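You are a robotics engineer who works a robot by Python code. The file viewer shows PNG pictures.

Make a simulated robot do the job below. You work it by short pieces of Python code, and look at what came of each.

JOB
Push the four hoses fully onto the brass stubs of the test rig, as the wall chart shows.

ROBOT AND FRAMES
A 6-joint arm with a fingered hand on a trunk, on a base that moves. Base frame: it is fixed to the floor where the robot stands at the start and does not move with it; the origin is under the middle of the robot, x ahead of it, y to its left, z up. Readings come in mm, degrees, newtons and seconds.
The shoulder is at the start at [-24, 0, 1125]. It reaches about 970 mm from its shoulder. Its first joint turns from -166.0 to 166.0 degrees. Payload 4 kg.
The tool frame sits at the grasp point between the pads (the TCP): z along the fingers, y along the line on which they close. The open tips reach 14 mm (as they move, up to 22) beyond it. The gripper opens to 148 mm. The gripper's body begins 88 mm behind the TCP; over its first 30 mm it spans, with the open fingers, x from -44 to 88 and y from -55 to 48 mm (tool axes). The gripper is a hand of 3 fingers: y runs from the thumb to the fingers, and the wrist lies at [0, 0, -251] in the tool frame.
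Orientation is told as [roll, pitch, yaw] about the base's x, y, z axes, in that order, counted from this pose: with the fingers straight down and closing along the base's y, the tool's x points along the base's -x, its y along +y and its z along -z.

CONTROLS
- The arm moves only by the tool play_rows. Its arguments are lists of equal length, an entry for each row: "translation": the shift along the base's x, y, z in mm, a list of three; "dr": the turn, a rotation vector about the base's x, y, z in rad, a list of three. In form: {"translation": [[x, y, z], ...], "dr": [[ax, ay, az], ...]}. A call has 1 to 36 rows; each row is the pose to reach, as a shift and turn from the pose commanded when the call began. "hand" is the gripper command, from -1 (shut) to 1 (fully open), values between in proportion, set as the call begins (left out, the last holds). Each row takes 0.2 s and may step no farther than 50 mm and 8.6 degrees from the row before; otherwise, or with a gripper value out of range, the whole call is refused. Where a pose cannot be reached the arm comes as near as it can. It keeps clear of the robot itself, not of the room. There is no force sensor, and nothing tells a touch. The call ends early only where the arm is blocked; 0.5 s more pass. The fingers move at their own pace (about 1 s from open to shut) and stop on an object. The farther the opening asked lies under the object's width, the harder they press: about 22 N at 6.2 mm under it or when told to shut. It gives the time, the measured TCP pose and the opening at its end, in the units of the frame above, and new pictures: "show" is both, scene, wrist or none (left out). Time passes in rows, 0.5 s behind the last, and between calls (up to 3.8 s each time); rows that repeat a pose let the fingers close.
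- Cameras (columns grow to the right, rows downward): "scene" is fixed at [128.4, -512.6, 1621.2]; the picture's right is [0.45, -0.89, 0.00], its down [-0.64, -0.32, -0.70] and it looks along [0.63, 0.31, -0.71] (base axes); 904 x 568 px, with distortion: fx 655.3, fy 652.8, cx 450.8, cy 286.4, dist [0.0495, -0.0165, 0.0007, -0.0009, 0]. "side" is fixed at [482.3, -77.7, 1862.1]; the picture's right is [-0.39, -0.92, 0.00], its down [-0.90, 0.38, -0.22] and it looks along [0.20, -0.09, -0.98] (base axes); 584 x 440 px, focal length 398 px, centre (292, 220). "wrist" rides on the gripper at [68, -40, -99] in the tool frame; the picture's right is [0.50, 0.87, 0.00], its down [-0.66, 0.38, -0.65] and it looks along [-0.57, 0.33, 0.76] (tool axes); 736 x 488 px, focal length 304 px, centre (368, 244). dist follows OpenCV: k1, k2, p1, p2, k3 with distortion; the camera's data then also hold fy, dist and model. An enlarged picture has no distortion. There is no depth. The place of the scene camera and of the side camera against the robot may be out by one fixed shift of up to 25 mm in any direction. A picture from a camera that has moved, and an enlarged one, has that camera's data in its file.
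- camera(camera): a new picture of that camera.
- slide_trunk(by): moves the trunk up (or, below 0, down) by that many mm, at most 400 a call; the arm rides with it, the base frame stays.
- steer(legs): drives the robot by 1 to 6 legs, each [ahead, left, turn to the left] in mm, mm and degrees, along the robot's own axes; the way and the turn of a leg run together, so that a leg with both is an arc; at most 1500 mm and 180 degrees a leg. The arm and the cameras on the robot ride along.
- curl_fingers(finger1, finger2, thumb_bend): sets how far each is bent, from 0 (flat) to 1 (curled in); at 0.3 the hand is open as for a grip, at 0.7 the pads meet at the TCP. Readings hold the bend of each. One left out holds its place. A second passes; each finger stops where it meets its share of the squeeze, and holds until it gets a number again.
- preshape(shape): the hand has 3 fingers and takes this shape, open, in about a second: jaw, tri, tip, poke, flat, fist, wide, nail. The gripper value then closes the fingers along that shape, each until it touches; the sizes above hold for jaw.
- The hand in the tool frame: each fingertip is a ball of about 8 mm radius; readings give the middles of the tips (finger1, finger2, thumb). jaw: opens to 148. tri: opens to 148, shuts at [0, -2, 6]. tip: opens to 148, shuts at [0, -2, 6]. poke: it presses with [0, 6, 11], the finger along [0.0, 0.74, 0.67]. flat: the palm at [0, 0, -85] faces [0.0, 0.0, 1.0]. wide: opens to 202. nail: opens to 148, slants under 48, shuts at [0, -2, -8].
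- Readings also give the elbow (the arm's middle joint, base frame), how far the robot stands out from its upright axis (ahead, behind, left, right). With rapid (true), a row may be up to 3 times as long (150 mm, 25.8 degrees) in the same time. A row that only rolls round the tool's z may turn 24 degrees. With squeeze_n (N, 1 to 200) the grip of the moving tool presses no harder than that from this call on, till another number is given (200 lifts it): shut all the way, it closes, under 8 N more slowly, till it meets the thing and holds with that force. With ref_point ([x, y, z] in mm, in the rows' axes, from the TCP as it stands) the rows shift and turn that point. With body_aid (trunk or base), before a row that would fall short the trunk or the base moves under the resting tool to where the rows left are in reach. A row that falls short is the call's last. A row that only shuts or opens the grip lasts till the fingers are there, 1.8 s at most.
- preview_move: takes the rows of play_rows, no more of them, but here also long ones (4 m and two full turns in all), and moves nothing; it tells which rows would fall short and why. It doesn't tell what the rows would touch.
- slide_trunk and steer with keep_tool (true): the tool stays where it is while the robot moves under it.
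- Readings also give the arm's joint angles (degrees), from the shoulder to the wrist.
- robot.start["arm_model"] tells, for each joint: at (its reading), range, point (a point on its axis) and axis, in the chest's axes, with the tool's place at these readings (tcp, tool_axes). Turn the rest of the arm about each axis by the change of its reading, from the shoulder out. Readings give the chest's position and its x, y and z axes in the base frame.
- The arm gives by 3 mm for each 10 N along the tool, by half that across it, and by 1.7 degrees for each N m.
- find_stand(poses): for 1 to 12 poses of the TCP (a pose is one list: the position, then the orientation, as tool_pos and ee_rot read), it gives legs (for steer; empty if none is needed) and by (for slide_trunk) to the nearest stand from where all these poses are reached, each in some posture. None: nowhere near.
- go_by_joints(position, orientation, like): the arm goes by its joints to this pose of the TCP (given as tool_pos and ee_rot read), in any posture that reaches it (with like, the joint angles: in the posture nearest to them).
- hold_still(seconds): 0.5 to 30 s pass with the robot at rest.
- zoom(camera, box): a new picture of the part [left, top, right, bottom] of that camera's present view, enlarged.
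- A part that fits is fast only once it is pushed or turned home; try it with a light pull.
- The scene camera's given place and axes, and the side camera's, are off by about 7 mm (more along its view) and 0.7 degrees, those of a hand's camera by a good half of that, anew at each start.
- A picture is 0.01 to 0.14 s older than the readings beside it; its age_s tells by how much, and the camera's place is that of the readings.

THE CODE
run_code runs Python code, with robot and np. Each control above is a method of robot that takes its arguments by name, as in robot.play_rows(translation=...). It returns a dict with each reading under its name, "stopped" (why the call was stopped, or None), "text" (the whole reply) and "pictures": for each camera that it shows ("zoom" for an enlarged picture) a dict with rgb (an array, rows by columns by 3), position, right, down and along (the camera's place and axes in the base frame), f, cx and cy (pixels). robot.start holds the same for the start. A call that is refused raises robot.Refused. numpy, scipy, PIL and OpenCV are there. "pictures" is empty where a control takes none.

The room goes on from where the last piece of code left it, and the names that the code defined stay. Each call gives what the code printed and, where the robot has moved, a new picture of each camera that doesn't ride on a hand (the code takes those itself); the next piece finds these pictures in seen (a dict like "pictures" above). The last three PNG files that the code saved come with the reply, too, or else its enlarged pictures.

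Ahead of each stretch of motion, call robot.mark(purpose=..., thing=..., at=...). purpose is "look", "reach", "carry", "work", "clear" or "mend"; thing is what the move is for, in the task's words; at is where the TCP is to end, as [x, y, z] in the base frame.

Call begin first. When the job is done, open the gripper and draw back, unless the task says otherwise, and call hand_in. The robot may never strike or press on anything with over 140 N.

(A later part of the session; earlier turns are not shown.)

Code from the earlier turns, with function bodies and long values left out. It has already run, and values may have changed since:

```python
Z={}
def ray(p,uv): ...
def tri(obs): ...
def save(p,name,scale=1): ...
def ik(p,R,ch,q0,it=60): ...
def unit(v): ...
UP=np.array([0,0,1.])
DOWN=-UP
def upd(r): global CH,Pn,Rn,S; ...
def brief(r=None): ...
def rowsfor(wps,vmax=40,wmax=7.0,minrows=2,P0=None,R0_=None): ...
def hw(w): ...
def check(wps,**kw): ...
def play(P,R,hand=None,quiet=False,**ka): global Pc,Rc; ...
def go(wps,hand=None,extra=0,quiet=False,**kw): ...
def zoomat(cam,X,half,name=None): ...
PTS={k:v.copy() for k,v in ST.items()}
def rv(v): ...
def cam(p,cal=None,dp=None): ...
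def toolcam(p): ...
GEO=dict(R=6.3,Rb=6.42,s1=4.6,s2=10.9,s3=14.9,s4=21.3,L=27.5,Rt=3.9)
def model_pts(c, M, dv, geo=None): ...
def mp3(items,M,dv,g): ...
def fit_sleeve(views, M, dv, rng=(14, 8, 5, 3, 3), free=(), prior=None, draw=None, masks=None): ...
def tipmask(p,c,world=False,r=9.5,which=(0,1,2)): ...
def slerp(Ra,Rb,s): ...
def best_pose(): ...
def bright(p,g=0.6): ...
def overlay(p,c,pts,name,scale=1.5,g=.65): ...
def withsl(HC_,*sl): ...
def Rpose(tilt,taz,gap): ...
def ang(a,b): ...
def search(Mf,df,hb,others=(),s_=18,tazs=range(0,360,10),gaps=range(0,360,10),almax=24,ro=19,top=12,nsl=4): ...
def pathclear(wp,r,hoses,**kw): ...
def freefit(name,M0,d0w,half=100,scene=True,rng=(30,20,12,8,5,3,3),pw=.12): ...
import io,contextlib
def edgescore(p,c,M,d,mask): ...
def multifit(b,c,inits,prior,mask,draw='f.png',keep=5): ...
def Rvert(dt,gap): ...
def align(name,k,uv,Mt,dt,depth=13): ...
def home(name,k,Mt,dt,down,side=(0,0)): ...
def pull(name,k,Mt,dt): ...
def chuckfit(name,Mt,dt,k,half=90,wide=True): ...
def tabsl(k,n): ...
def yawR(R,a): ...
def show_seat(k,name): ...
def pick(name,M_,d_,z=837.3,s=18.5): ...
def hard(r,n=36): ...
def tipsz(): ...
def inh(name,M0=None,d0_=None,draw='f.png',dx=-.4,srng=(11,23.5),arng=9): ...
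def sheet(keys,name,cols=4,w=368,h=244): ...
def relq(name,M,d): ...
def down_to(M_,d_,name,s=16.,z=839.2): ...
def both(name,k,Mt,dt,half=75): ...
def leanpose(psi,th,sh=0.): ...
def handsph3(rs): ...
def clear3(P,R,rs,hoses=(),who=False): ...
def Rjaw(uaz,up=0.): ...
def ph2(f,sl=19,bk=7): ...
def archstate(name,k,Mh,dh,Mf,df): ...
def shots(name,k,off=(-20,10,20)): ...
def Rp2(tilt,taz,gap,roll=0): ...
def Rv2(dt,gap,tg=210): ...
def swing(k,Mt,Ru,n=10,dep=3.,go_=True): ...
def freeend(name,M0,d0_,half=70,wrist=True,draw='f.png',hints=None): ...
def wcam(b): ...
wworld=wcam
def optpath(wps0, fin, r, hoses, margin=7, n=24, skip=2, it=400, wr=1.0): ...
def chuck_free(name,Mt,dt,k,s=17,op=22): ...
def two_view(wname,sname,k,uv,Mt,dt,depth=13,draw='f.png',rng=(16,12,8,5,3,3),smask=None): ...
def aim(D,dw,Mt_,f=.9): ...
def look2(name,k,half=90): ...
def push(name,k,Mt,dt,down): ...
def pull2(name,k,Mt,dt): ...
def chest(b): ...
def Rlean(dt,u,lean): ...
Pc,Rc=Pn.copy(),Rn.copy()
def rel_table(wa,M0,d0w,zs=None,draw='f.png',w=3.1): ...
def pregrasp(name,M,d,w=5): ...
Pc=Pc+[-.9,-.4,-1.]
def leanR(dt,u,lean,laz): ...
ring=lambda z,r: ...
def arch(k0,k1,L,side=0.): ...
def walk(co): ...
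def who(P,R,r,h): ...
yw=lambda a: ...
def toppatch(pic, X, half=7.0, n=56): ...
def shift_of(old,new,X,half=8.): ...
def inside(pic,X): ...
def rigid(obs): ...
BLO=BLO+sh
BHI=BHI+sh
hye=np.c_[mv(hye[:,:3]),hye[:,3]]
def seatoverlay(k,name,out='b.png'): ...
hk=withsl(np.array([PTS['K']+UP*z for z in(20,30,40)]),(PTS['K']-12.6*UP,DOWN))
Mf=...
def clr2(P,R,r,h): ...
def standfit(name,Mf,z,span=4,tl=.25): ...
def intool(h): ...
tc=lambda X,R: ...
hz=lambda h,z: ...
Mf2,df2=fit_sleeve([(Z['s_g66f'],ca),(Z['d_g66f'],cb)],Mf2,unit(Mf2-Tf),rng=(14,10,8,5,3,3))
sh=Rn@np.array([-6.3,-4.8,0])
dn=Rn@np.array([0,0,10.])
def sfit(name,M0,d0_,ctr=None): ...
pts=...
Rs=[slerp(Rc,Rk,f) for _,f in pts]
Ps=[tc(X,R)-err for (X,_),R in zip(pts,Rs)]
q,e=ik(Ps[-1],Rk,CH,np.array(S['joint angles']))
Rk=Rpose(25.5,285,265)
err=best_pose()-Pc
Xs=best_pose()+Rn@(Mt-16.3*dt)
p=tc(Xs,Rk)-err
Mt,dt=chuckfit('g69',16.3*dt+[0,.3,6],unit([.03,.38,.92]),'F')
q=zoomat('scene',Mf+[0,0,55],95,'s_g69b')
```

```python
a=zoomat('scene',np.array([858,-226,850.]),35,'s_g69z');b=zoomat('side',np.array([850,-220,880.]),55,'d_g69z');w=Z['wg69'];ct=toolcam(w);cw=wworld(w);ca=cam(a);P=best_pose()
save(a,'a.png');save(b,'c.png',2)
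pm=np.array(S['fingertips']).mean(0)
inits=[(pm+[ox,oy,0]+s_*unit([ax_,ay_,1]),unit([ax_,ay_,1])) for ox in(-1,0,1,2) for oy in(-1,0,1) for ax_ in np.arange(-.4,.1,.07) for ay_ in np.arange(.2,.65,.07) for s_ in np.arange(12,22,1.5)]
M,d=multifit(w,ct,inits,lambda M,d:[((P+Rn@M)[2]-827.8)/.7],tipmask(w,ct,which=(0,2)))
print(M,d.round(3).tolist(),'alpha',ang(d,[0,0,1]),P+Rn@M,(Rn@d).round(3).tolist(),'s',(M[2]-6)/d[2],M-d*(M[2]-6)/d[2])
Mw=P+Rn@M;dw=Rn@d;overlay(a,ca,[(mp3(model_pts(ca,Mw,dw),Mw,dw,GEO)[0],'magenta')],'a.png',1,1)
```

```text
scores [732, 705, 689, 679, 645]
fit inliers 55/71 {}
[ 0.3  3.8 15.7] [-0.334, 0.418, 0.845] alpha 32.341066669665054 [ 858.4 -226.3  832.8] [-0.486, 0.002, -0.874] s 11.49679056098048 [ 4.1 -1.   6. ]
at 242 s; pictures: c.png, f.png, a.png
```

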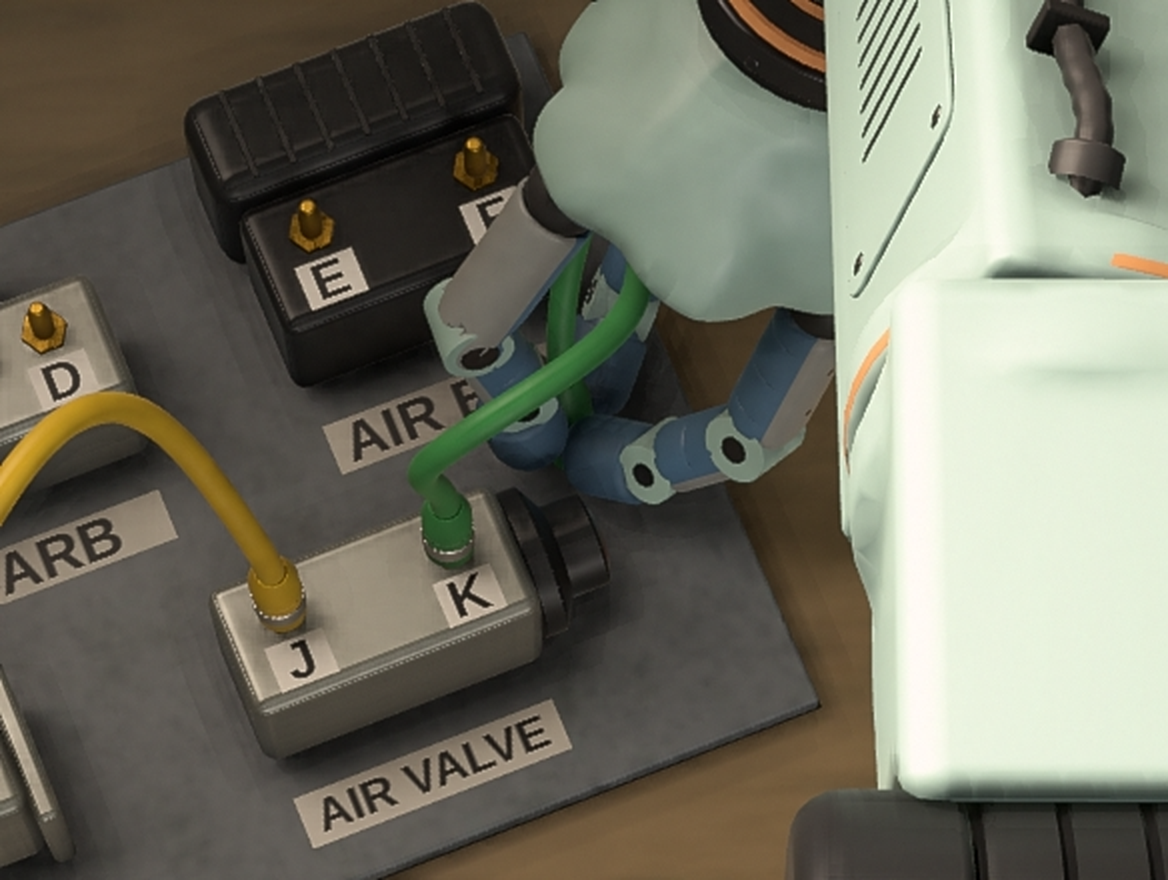

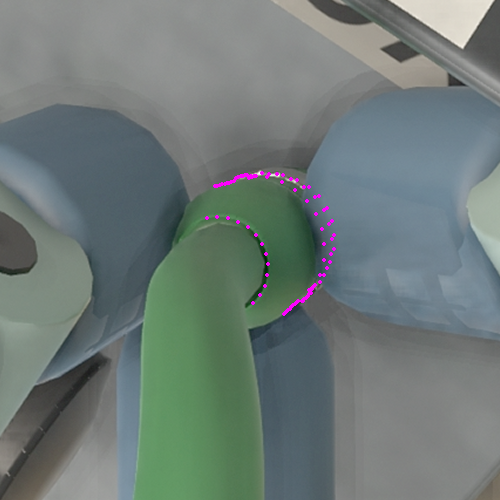

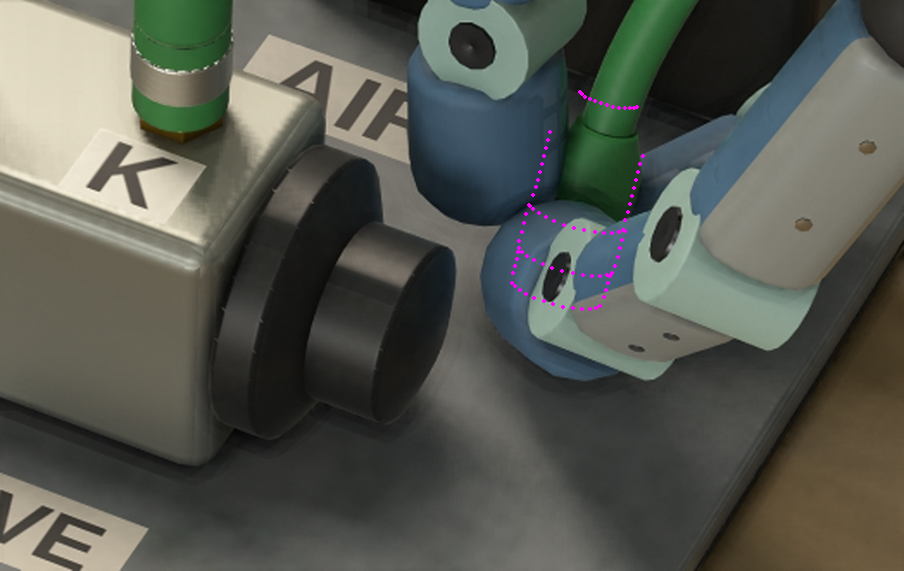

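```python
Mt=M+4*d;dt=d.copy();print(best_pose()+Rn@Mt)
Ral=rv(np.cross(Rn@dt,DOWN))@Rc;print('full: tilt',ang(Ral[:,2],DOWN),'az',np.degrees(np.arctan2(-Ral[1,2],-Ral[0,2]))%360)
Rh=slerp(Rc,Ral,.6)
mp=[([860,-229,842],.05),([870,-234,872],.35),([893,-233,895],.8),(PTS['F']+[-3,0,15],1)]
wq=[(np.array(m,float)-slerp(Rc,Rh,f)@Mt,slerp(Rc,Rh,f)) for m,f in mp]
check(wq,vmax=18,wmax=6);pathclear(wq,14,[hye,hk],vmax=18,wmax=6)
P_,R_=rowsfor(wq,P0=Pc,R0_=Rc,vmax=18,wmax=6);Ms_=P_+R_@Mt
print((np.linalg.norm(np.maximum(np.maximum(BLO[None]-Ms_[:,None],Ms_[:,None]-BHI[None]),0),axis=2).min(1)).round(0))
```

```text
[ 856.4 -226.3  829.3]
full: tilt 31.71162097985605 az 232.00179683643472
rows 8 min [ 4.  55.8 43.6 20.7 70.2 58.6  0. ] max [ 5.3 65.2 53.  28.6 80.6 67.2  0.1] end [ 4.3 57.9 48.4 28.6 70.2 59.1  0.1] maxstep [0.5 3.3 4.1 2.4 3.7 2.7 0.1]
[[ 2  5 13 21 25 21 20 19]
 [61 64 70 75 79 83 86 88]
 [26 29 36 41 50 62 69 72]]
[ 9. 15. 21. 32. 32. 23. 16. 15.]
at 242 s; pictures: none, as the robot has not moved
```

```python
robot.mark(purpose='carry',thing='green hose, second end to stub F',at=wq[-1][0].tolist())
go(wq,vmax=15,wmax=6,extra=1)
def anyfit(name,k,d0_,s0=15.5,sp=.35,ss=4):
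    w=zoomat('wrist',Pn+Rn@[0,0,14],90,'w'+name);ct=toolcam(w);pm=np.array(S['fingertips']).mean(0)
    inits=[(pm+[ox,oy,0]+s_*unit(d0_+[ax_,ay_,0]),unit(d0_+[ax_,ay_,0])) for ox in(-.5,.7,2) for oy in(-1,.4) for ax_ in np.arange(-sp,sp+.01,.07) for ay_ in np.arange(-sp,sp+.01,.07) for s_ in np.arange(s0-ss,s0+ss+.1,1.6)]
    M,d=multifit(w,ct,inits,lambda M,d:[((M[2]-6)/d[2]-s0)/ss*1.5],tipmask(w,ct,which=(0,2)))
    print('tool',M,d.round(3).tolist(),'alpha %.1f'%ang(d,[0,0,1]),'tail az(tool) %.0f'%(np.degrees(np.arctan2(-d[1],-d[0]))%360),'mouth-stub',best_pose()+Rn@M-PTS[k],(Rn@d).round(3).tolist(),'s %.1f'%((M[2]-6)/d[2]),M-d*(M[2]-6)/d[2])
    a=zoomat('scene',PTS[k]+[-30,10,35],85,'s_'+name+'f');b=zoomat('side',PTS[k]+[-30,10,35],70,'d_'+name+'f');ca=cam(a);Mw=best_pose()+Rn@M;dw=Rn@d
    overlay(a,ca,[(mp3(model_pts(ca,Mw,dw),Mw,dw,GEO)[0],'magenta')],'a.png',1.2,1);save(b,'b.png',1.5);return M,d
Mt,dt=anyfit('g70','F',unit(dt+[.1,-.1,0]))
```

```text
t 244.5 stop None pos [919.9, -228.4, 915.9] rot [-25.2, 7.3, 175.2] w 9.5 bend [0.66, 0.71, 0.67] 
 tips [[12.4, 8.6, 6.1], [-5.6, 2.0, 4.9], [0.5, -11.4, 5.4]] q [4.3, 58.1, 0.0, 48.1, 28.4, 70.3, 59.2] base [271.6, -72.0, -19.1]
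 meas-cmd [0.4 0.7 0. ] [-0.   0.1  0.2] fk-cmd [-0.  -1.2 -1.2]
code20:8: RuntimeWarning: invalid value encountered in arccos
  th=np.arccos(g['R']/D);out=[]
scores [589, 582, 570, 475, 261]
fit inliers 38/50 {}
tool [-14.6  13.   33.4] [-0.43, 0.403, 0.808] alpha 36.1 tail az(tool) 317 mouth-stub [-14.3  -0.   -3.3] [-0.313, 0.005, -0.95] s 33.9 [-0.  -0.7  6. ]
at 244 s; pictures: scene, side, f.png, a.png, b.png
```

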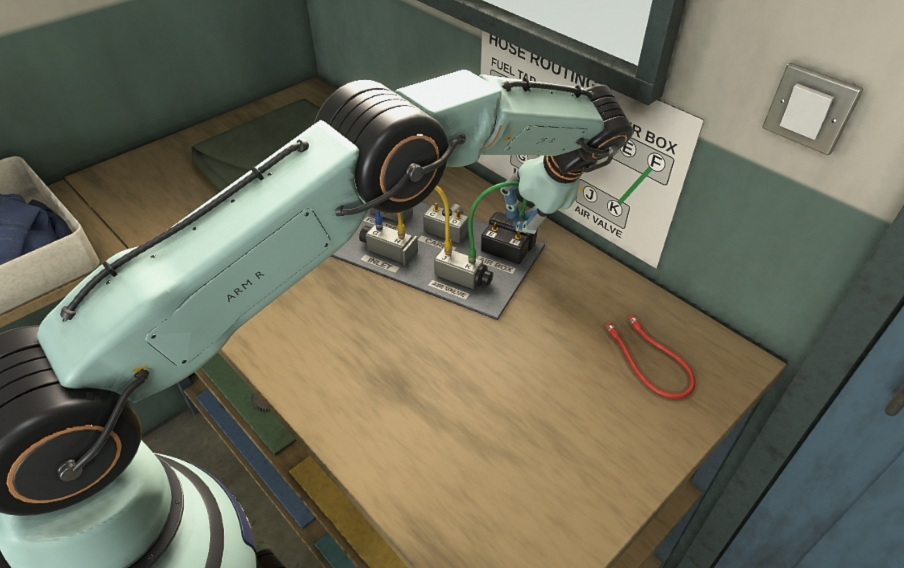

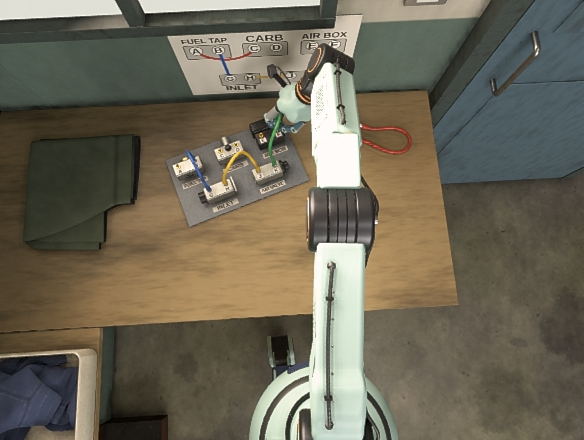

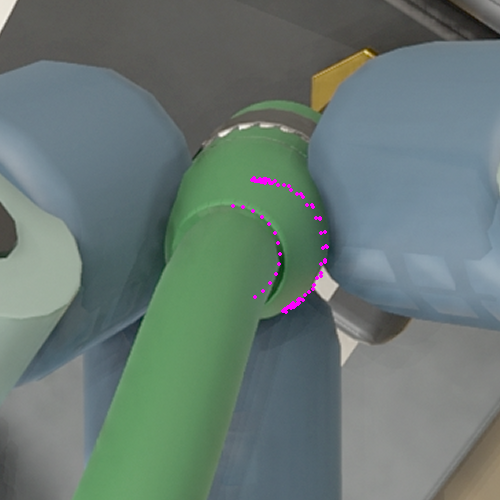

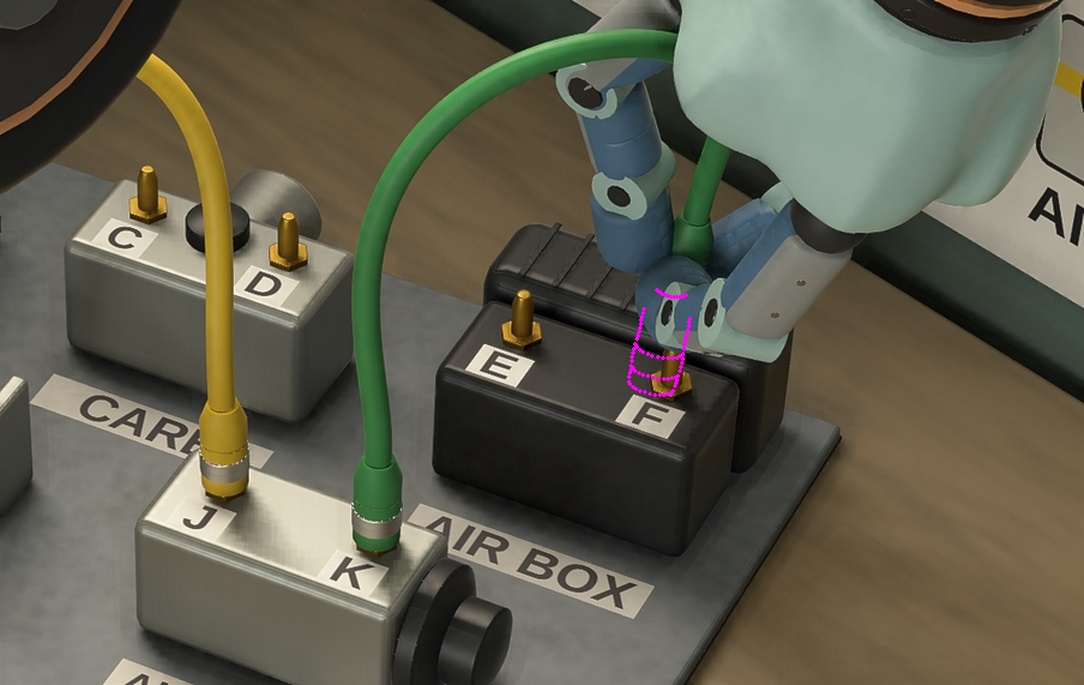

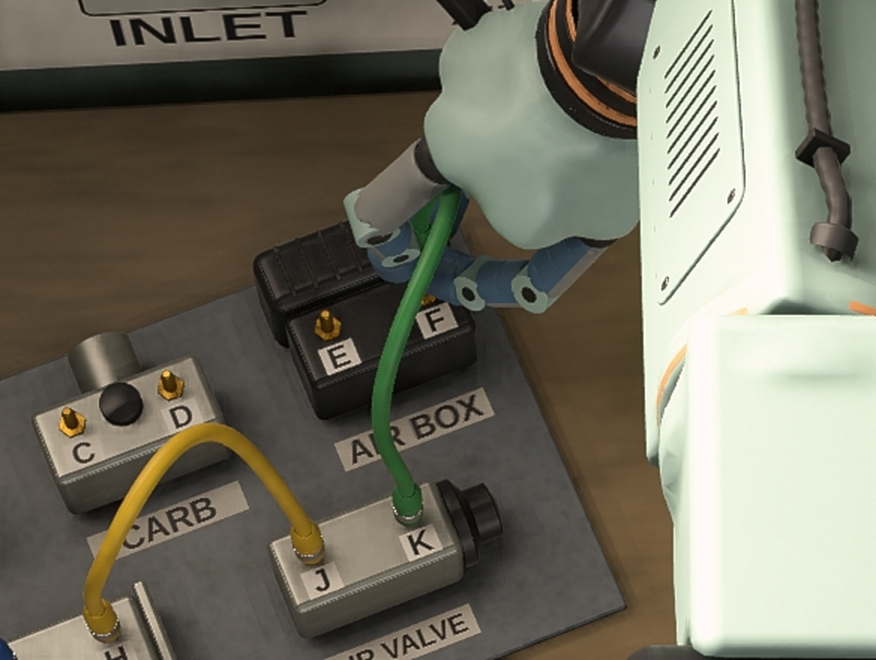

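```python
w=Z['wg70'];ct=toolcam(w);cw=wworld(w);P=best_pose();a=zoomat('scene',PTS['F']+[0,0,25],35,'s_g70z');ca=cam(a);pm=np.array(S['fingertips']).mean(0)
inits=[(pm+[ox,oy,0]+s_*unit([ax_,ay_,1]),unit([ax_,ay_,1])) for ox in(-1,0,1,2) for oy in(-1,0,1) for ax_ in np.arange(-.32,.05,.05) for ay_ in np.arange(.15,.5,.05) for s_ in np.arange(13,19,1.)]
M,d=multifit(w,ct,inits,lambda M,d:hard([((M[2]-6)/d[2]-16)/1.5]),tipmask(w,ct,which=(0,2)))
print('tool',M,d.round(3).tolist(),'alpha %.1f'%ang(d,[0,0,1]),'mouth-stub',P+Rn@M-PTS['F'],(Rn@d).round(3).tolist(),'s %.1f'%((M[2]-6)/d[2]),M-d*(M[2]-6)/d[2])
Mw=P+Rn@M;dw=Rn@d;overlay(a,ca,[(mp3(model_pts(ca,Mw,dw),Mw,dw,GEO)[0],'magenta'),(PTS['F'],'cyan')],'a.png',1,1)
overlay(w,cw,[(PTS['F']-np.outer([0,13],UP),'cyan')],'b.png',1.5,.8)
```

```text
scores [472, 461, 459, 459, 380]
fit inliers 74/77 {}
tool [ 0.9  4.9 20.2] [-0.218, 0.341, 0.914] alpha 23.9 mouth-stub [-0.8  0.6 13.9] [-0.085, 0.088, -0.992] s 15.5 [ 4.3 -0.4  6. ]
at 244 s; pictures: f.png, a.png, b.png
```

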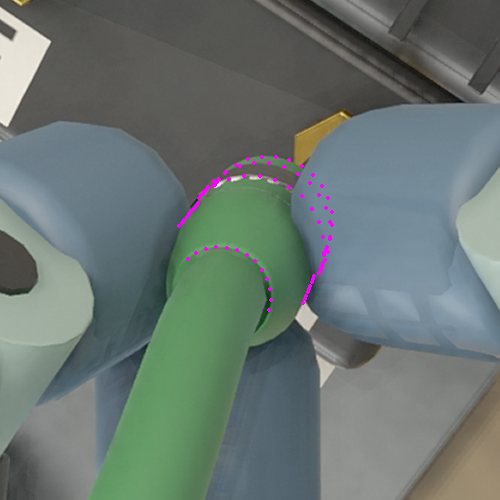

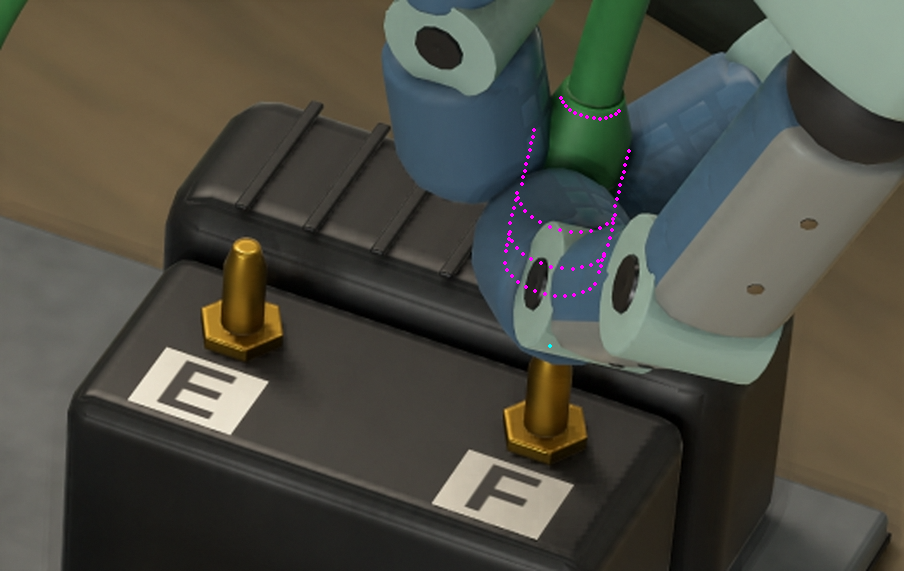

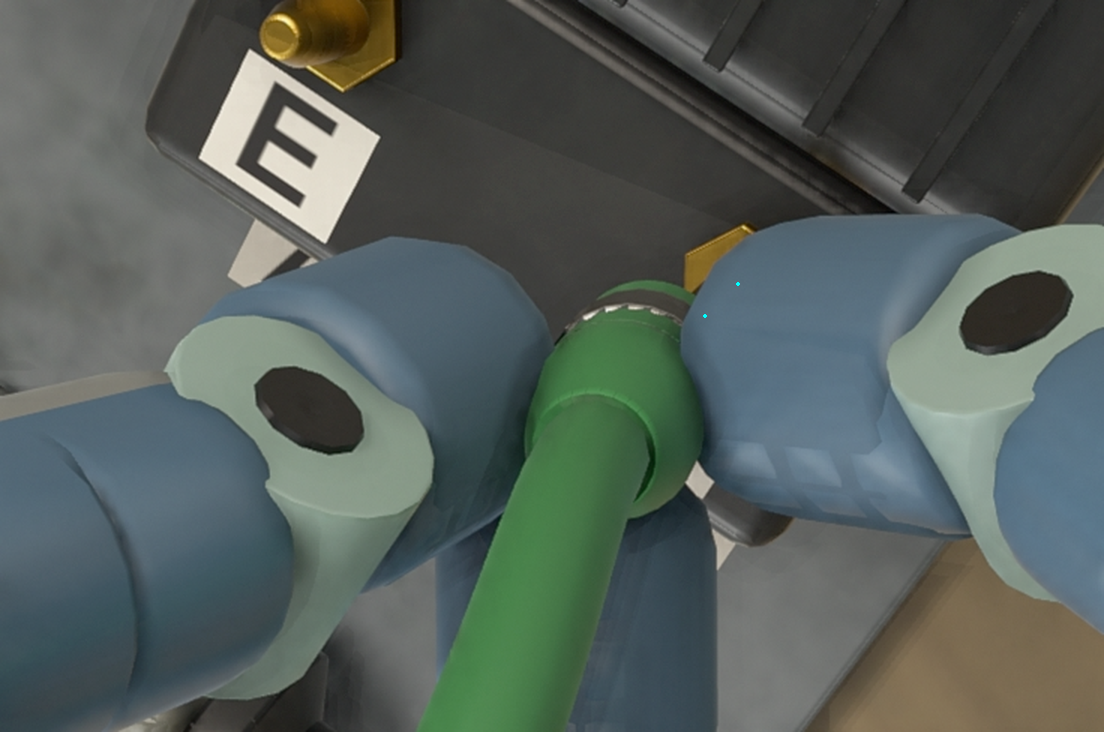

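```python
Mt=M-1.5*unit(M-ct['position']);dt=d.copy()
o,v=ray(ct,np.array([743,290])/1.5);X=Rn.T@(PTS['F']-13*UP-P);X2=o+v*((X-o)@v);fx=Rn@(X-X2)
o,v=ray(ct,np.array([287,35])/1.5);X=Rn.T@(PTS['E']-P);X2e=o+v*((X-o)@v);print('fix',fx,Rn@(X-X2e))
D=Rn@Mt-(Rn@X2+13*UP);print(D)
p0,R=aim(D,Rn@dt,Mt,f=.85);print(p0,who(p0-4*UP,R,13,hye),ik(p0,R,CH,np.array(S['joint angles'])))
```

```text
fix [ 0.2  0.6 -0. ] [-0.3  1.2  0.5]
[-0.1  1.1 15.3]
[ 918.2 -228.8  900.4] box 2.4 sph 0 box 19 | hose 79.0 sph 25 [ 853. -126.  949.] (array([ 3.5, 53.8,  0. , 58.9, 28.8, 58.8, 54.6]), np.float64(0.06040539213283825))
at 244 s; pictures: none, as the robot has not moved
```

```python
p0=p0+[0,-.2,0];Ra_=Rc.copy()
hs=[(11,.45),(6.5,.9),(3,1),(.5,1),(-2,1),(-4.2,1),(-4.2,1)]
m0=p0+R@Mt
Rs=[slerp(Ra_,R,f) for _,f in hs];Ps=[m0+UP*h-R_@Mt for (h,_),R_ in zip(hs,Rs)]
robot.mark(purpose='carry',thing='green hose, second end onto stub F',at=Ps[-1].tolist())
play(Ps,Rs)
def nearfit(name,k,Mt,dt,sp=.1,ss=2,out=True):
    w=zoomat('wrist',Pn+Rn@[0,0,14],90,'w'+name);ct=toolcam(w);P=best_pose();s0=(Mt[2]-6)/dt[2];Q=Mt-s0*dt
    inits=[(Q+[ox,oy,0]+s_*unit(dt+[ax_,ay_,0]),unit(dt+[ax_,ay_,0])) for ox in(-2,-1,0,1) for oy in(-1,0,1) for ax_ in np.arange(-sp,sp+.01,.05) for ay_ in np.arange(-sp,sp+.01,.05) for s_ in np.arange(s0-ss,s0+ss+.1,1.)]
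    M,d=multifit(w,ct,inits,lambda M,d:hard([((M[2]-6)/d[2]-s0)/ss]),tipmask(w,ct,which=(0,2)))
    print('tool',M,d.round(3).tolist(),'alpha %.1f'%ang(d,[0,0,1]),'mouth-stub',P+Rn@M-PTS[k],(Rn@d).round(3).tolist(),'s %.1f'%((M[2]-6)/d[2]),M-d*(M[2]-6)/d[2])
    a=zoomat('scene',PTS[k]+[0,0,12],35,'s_'+name);ca=cam(a);Mw=P+Rn@M;dw=Rn@d;t_=np.radians(np.arange(0,360,15))
    overlay(a,ca,[(mp3(model_pts(ca,Mw,dw),Mw,dw,GEO)[0],'magenta'),(PTS[k],'cyan')],'a.png',1,1)
    overlay(w,wworld(w),[(PTS[k]-np.outer([0,13],UP),'cyan')],'b.png',1.3,.8);return M,d
Mt,dt=nearfit('g71','F',Mt,dt)
```

```text
t 246.3 stop None pos [918.1, -229.9, 895.8] rot [-21.2, 11.9, 175.6] w 9.4 bend [0.67, 0.72, 0.67] 
 tips [[12.4, 8.6, 6.1], [-5.1, 0.8, 4.6], [0.5, -11.4, 5.4]] q [3.7, 54.3, 0.0, 58.8, 28.9, 58.5, 54.1] base [271.7, -72.0, -19.1]
 meas-cmd [-0.1 -0.9 -0.4] [-0.1 -0.  -0.1] fk-cmd [-0.7 -2.4 -0.5]
scores [459, 401, 382, 380, 378]
fit inliers 66/74 {}
tool [ 2.1  2.9 19.2] [-0.209, 0.275, 0.939] alpha 20.2 mouth-stub [-0.1 -0.8 -3.7] [0.003, 0.083, -0.997] s 14.1 [ 5.  -0.9  6. ]
at 246 s; pictures: scene, side, f.png, a.png, b.png
```

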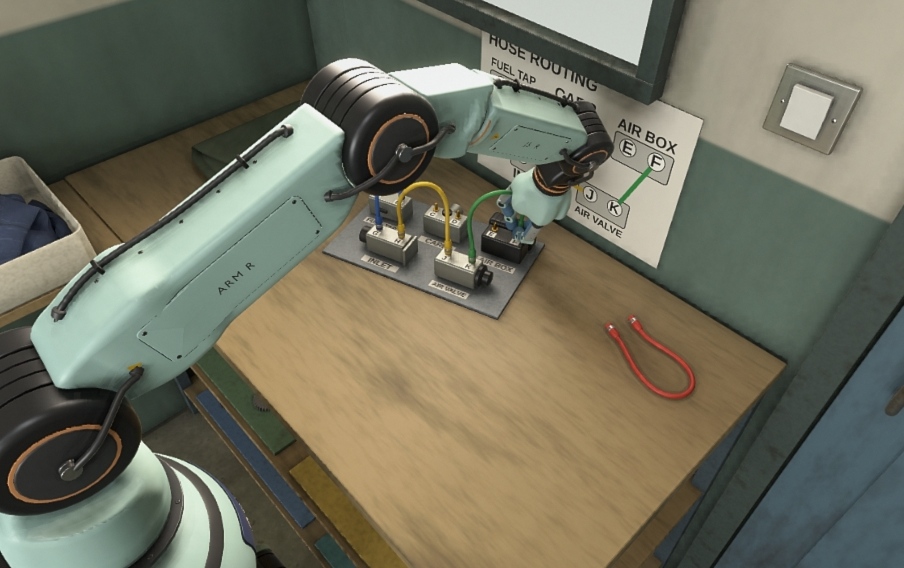

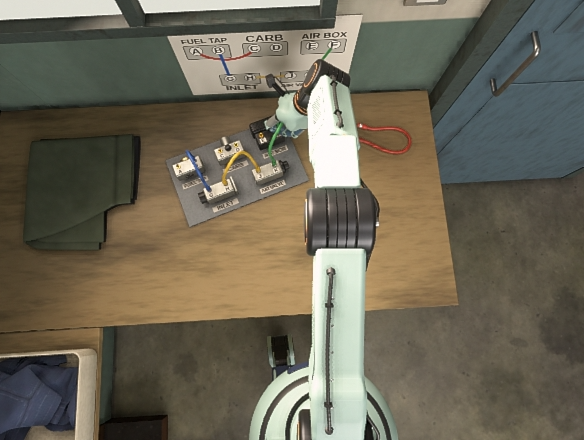

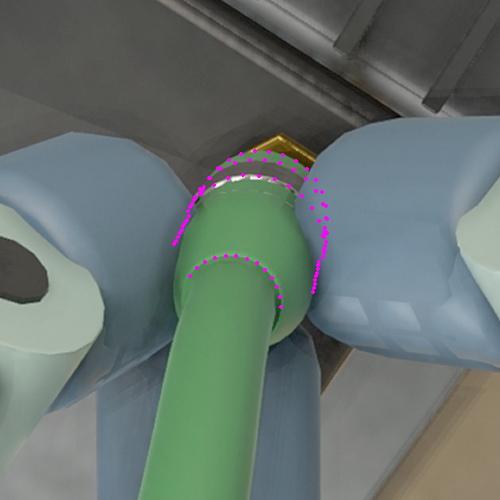

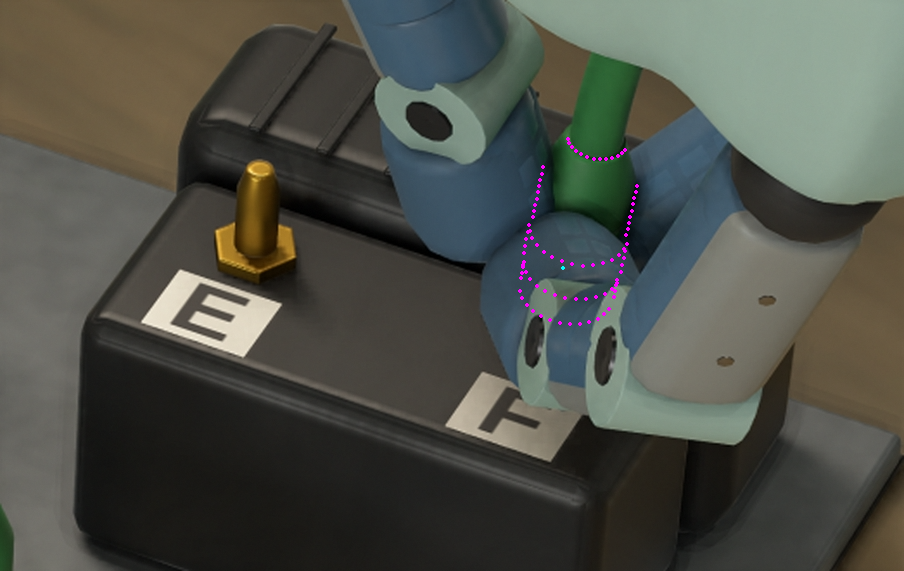

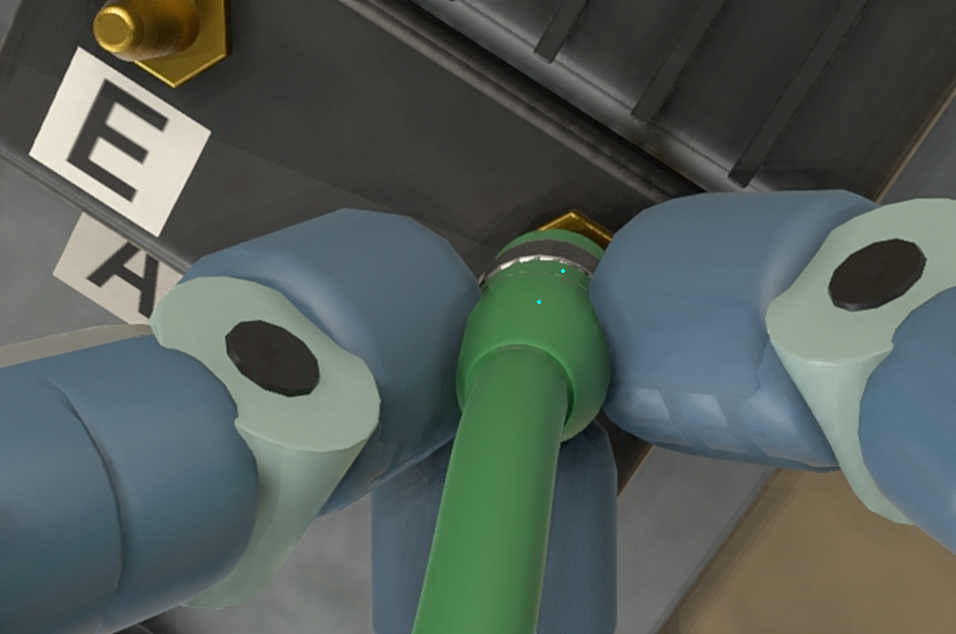

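```python
robot.mark(purpose='work',thing='green hose, push home on stub F',at=(Pc-16*UP).tolist())
upd(robot.curl_fingers(finger1=.72,finger2=.715,thumb_bend=.72));brief()
p=Pc.copy();sv=np.array([.1,1.2,0])
play([p+sv*.6-UP*1,p+sv-UP*3.2,p+sv-UP*5.5,p+sv-UP*7.3],[Rc]*4,squeeze_n=200)
Mt,dt=nearfit('g72','F',Mt,dt)
```

```text
t 247.2 stop None pos [917.3, -229.7, 896.9] rot [-21.3, 11.8, 175.8] w 9.4 bend [0.65, 0.7, 0.7] 
 tips [[13.7, 11.2, 7.3], [-6.0, 4.7, 4.7], [0.1, -9.7, 8.7]] q [3.7, 54.3, 0.0, 58.9, 28.9, 58.6, 54.1] base [271.6, -72.0, -19.1]
t 248.5 stop None pos [916.7, -227.5, 890.5] rot [-21.3, 11.9, 175.8] w 9.4 bend [0.63, 0.71, 0.7] 
 tips [[15.5, 11.0, 8.0], [-5.1, 2.4, 2.9], [0.7, -7.6, 9.3]] q [3.5, 54.6, 0.0, 59.2, 29.1, 57.9, 53.8] base [271.6, -72.0, -19.1]
 meas-cmd [-1.6  0.3  1.6] [ 0.  -0.   0.1] fk-cmd [-0.   1.6  1.9]
scores [365, 360, 354, 350, 308]
fit inliers 59/70 {}
tool [ 3.8  5.  17.4] [-0.229, 0.398, 0.888] alpha 27.4 mouth-stub [ 0.8  0.4 -7.5] [-0.027, -0.047, -0.999] s 12.9 [ 6.8 -0.1  6. ]
at 248 s; pictures: scene, side, f.png, a.png, b.png
```

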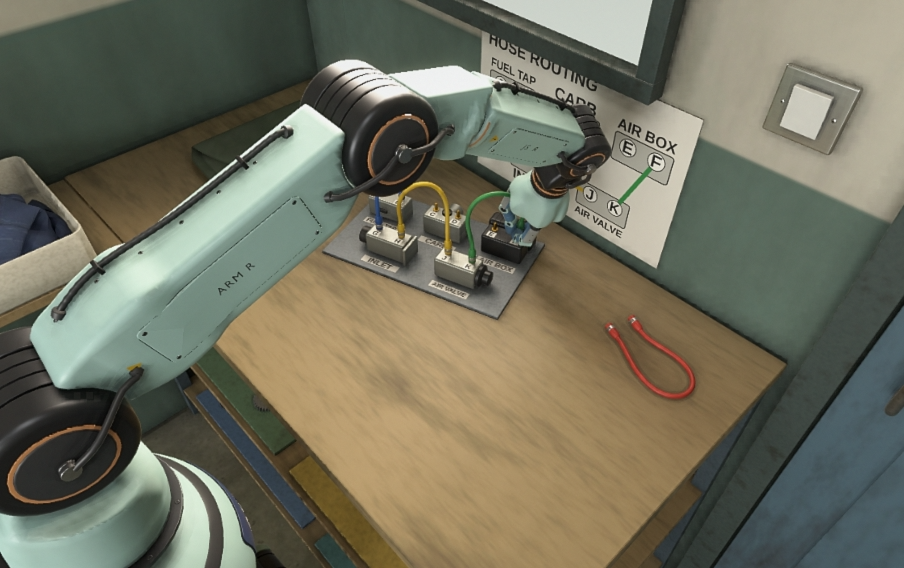

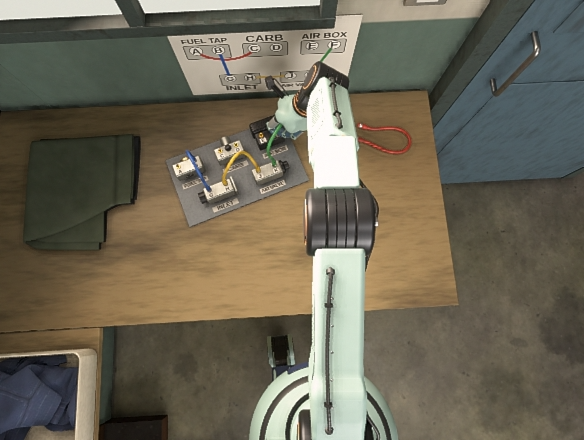

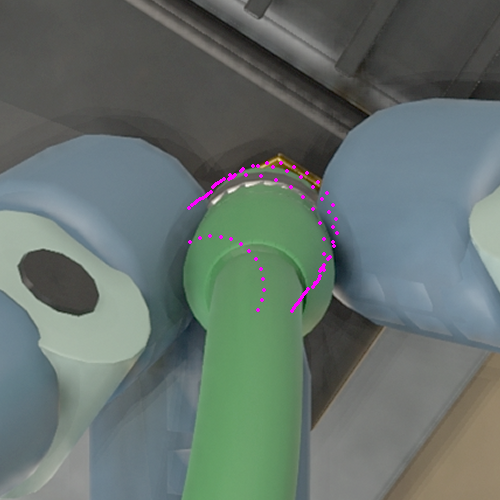

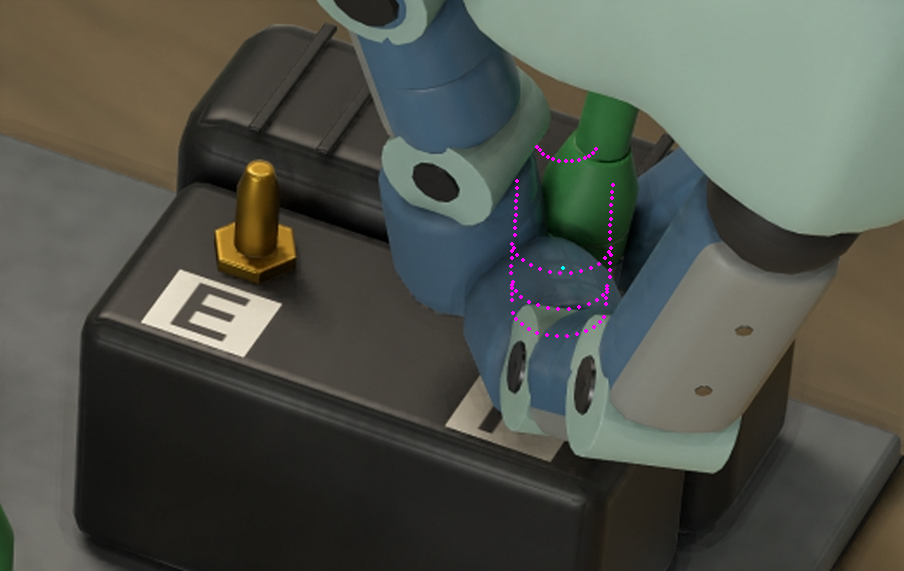

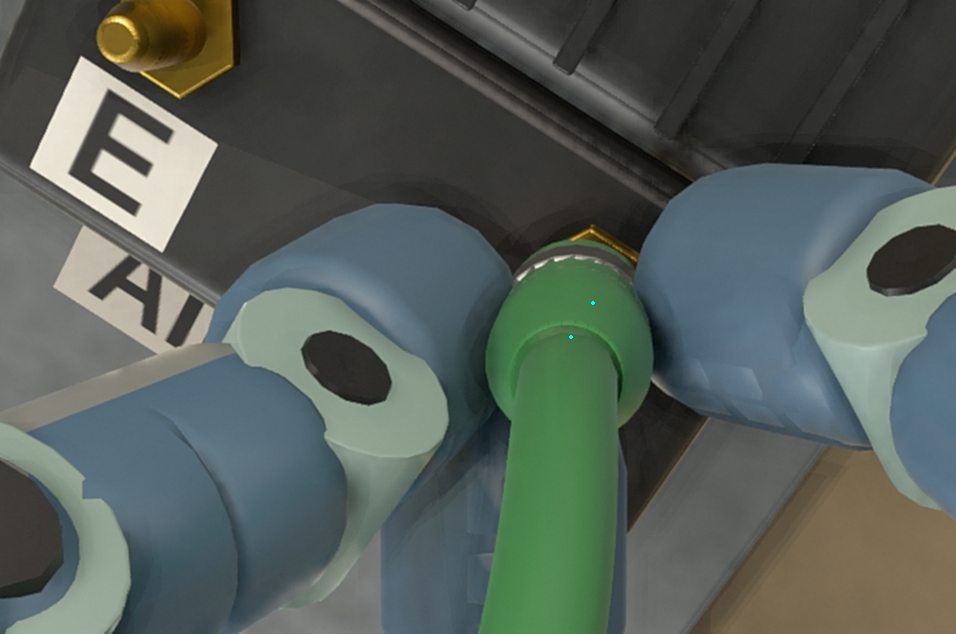

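```python
Rk=Rpose(19,243,265);X=PTS['F']+[.3,0,-4.3+16.3];pe=tc(X,Rk)+[.4,.6,.3];print(pe,Pc,who(pe-9*UP,Rk,12.5,hye),ik(pe,Rk,CH,np.array(S['joint angles'])))
dl=pe-Pc
Ps=[Pc+dl*[a_,a_,z_] for a_,z_ in((.25,.2),(.7,.3),(1,.55),(1,.85),(1,1),(1,1))];Rs=[slerp(Rc,Rk,f) for f in(0,.2,.5,.8,1,1)]
robot.mark(purpose='mend',thing='green hose end on stub F, grip anew',at=pe.tolist())
play(Ps,Rs,hand=hw(13),squeeze_n=6)
def stubfit(name,k,dep=(2,7),tl=.45):
    w=zoomat('wrist',Pn+Rn@[0,0,14],90,'w'+name);ct=toolcam(w);P=best_pose()
    inits=[(Rn.T@(PTS[k]+[ox,oy,-z]-P),Rn.T@unit([ax_,ay_,-1])) for ox in(-1,0,1) for oy in(-1,0,1) for z in np.arange(dep[0],dep[1]+.1,1.25) for ax_ in np.arange(-tl,tl+.01,.075) for ay_ in np.arange(-tl,tl+.01,.075)]
    M,d=multifit(w,ct,inits,lambda M,d:list((P+Rn@M-PTS[k])[:2]/1.)+[((P+Rn@M-PTS[k])[2]+sum(dep)/2)/2],tipmask(w,ct,which=(0,2)))
    print('tool',M,d.round(3).tolist(),'alpha %.1f'%ang(d,[0,0,1]),'mouth-stub',P+Rn@M-PTS[k],(Rn@d).round(3).tolist(),'s %.1f'%((M[2]-6)/d[2]),M-d*(M[2]-6)/d[2])
    a=zoomat('scene',PTS[k]+[0,0,12],35,'s_'+name);ca=cam(a);Mw=P+Rn@M;dw=Rn@d
    overlay(a,ca,[(mp3(model_pts(ca,Mw,dw),Mw,dw,GEO)[0],'magenta'),(PTS[k],'cyan')],'a.png',1,1)
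    overlay(w,wworld(w),[(PTS[k]-np.outer([0,13],UP),'cyan')],'b.png',1.3,.8);return M,d
Mt,dt=stubfit('g73','F')
```

```text
[ 924.1 -227.2  899.2] [ 918.3 -227.8  888.9] box -1.7 sph 10 box 19 | hose 82.6 sph 25 [ 853. -126.  949.] (array([ 1.7, 56.6,  0. , 51.9, 21.5, 63.4, 63.5]), np.float64(0.05128192025277697))
t 249.9 stop None pos [923.0, -227.7, 898.7] rot [-17.3, 7.3, 175.0] w 14.0 bend [0.69, 0.67, 0.66] 
 tips [[10.5, 5.8, 3.9], [-12.3, 7.4, 6.0], [-0.4, -14.5, 5.6]] q [1.6, 56.7, 0.0, 51.9, 21.3, 63.4, 63.7] base [271.7, -72.0, -19.1]
 meas-cmd [-1.1 -0.5 -0.5] [-0.3  0.1 -0. ] fk-cmd [-0.9 -1.6 -1.6]
scores [616, 538, 402, 397, 65]
fit inliers 45/73 {}
tool [ 5.7 -1.2  3.3] [-0.526, 0.255, 0.812] alpha 35.8 mouth-stub [ 5.  -0.6 14.8] [-0.412, 0.034, -0.911] s -3.3 [ 4.  -0.4  6. ]
at 250 s; pictures: scene, side, f.png, a.png, b.png
```

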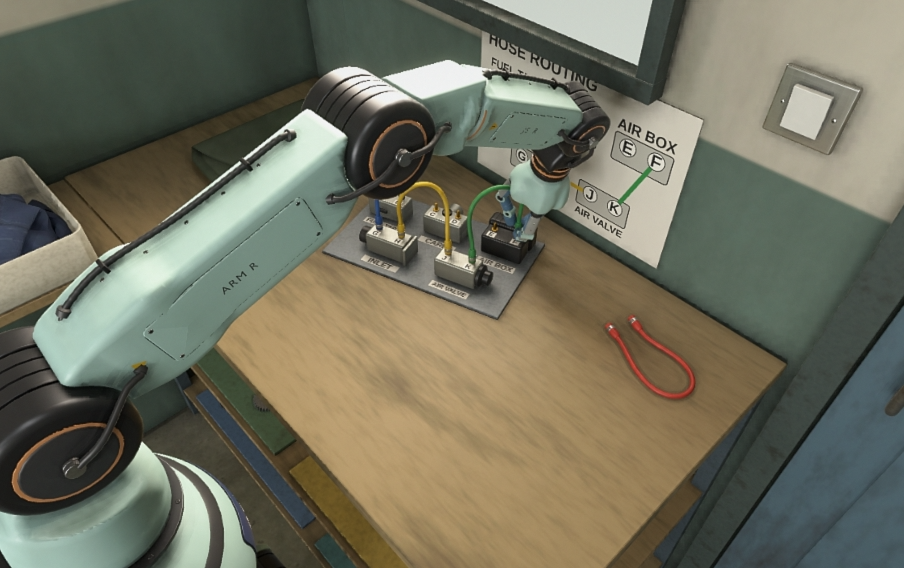

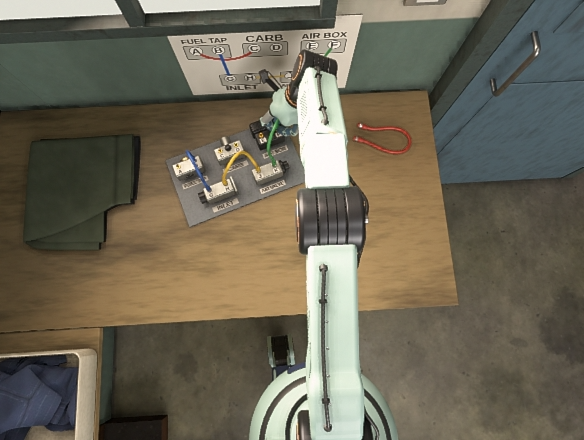

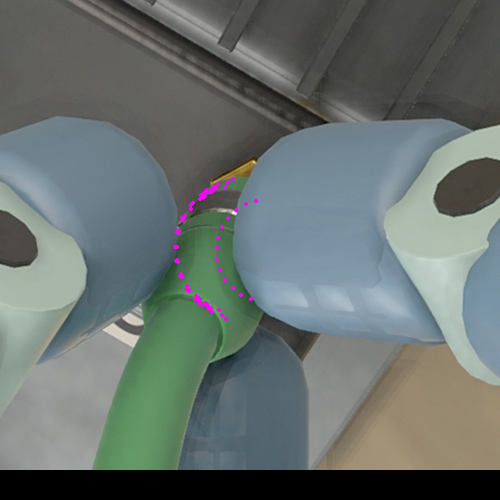

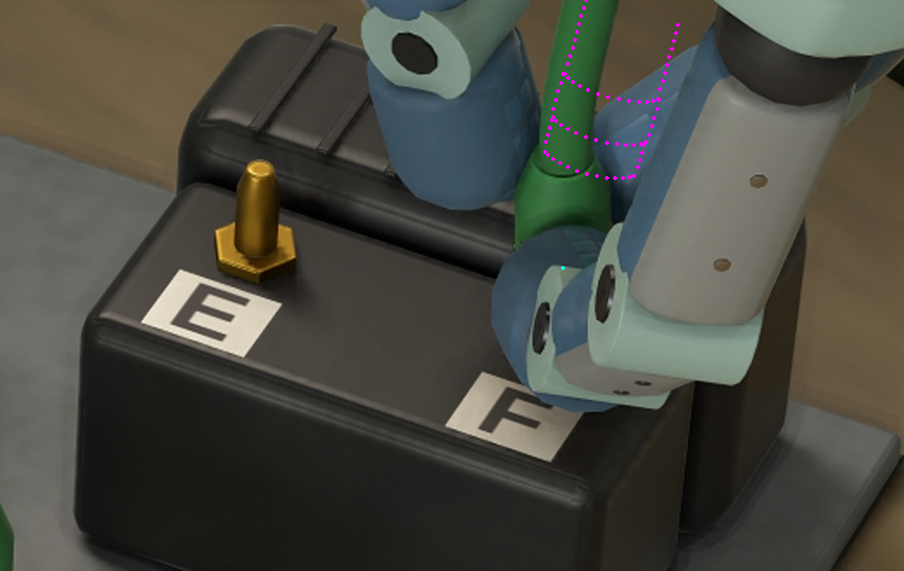

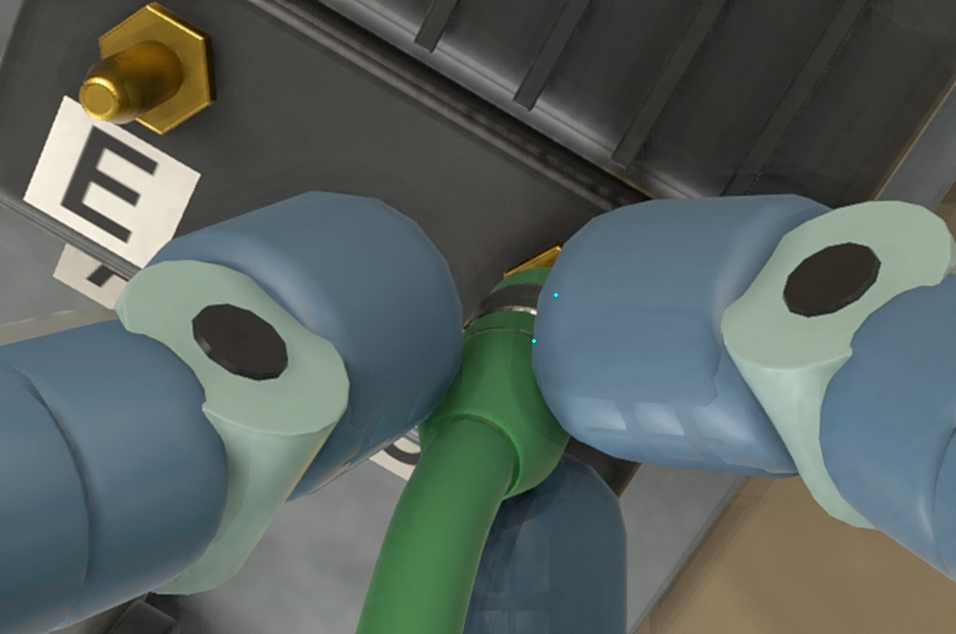

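```python
w=Z['wg73'];ct=toolcam(w);cw=wworld(w);a=Z['s_g73'];ca=cam(a);P=best_pose()
Tl,e=tri([(ca,(566,163)),(cw,(477/1.3,456/1.3))]);print(Tl-PTS['F'],e)
best=[]
for dz in(3,5,7,9):
    d0_=unit(PTS['F']-dz*UP-Tl);M0=Tl+27*d0_
    with contextlib.redirect_stdout(io.StringIO()):
        M,d=fit_sleeve([(bright(w),ct)],Rn.T@(M0-P),Rn.T@d0_,rng=(6,4,3,3),prior=lambda M,d:hard(list((P+Rn@(M-27*d)-Tl)/.8)),masks=[tipmask(w,ct,which=(0,2),r=9)])
    best.append((edgescore(bright(w),ct,M,d,tipmask(w,ct,which=(0,2),r=9)),M,d));print(round(best[-1][0]),P+Rn@M-PTS['F'],(Rn@d).round(3).tolist())
_,M,d=max(best,key=lambda x:x[0]);Mw=P+Rn@M;dw=Rn@d
print('tool',M,d.round(3).tolist(),'alpha %.1f'%ang(d,[0,0,1]),'s %.1f'%((M[2]-6)/d[2]),M-d*(M[2]-6)/d[2])
overlay(a,ca,[(mp3(model_pts(ca,Mw,dw),Mw,dw,GEO)[0],'magenta'),(PTS['F'],'cyan')],'a.png',1,1);overlay(w,ct,[(mp3(model_pts(ct,M,d),M,d,GEO)[0],'magenta')],'b.png',1.5,.8)
```

```text
[-2.6 -0.1 19.9] [0.0, 0.0]
253 [ 0.6  0.2 -6.8] [0.136, -0.003, -0.991]
399 [ 0.8 -1.1 -7.7] [0.159, -0.049, -0.986]
398 [ 0.8 -1.1 -7.7] [0.159, -0.05, -0.986]
400 [ 0.8 -1.1 -7.6] [0.157, -0.048, -0.986]
tool [-1.2  6.1 23.8] [0.034, 0.329, 0.944] alpha 19.3 s 18.9 [-1.9 -0.1  6. ]
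at 250 s; pictures: a.png, b.png
```

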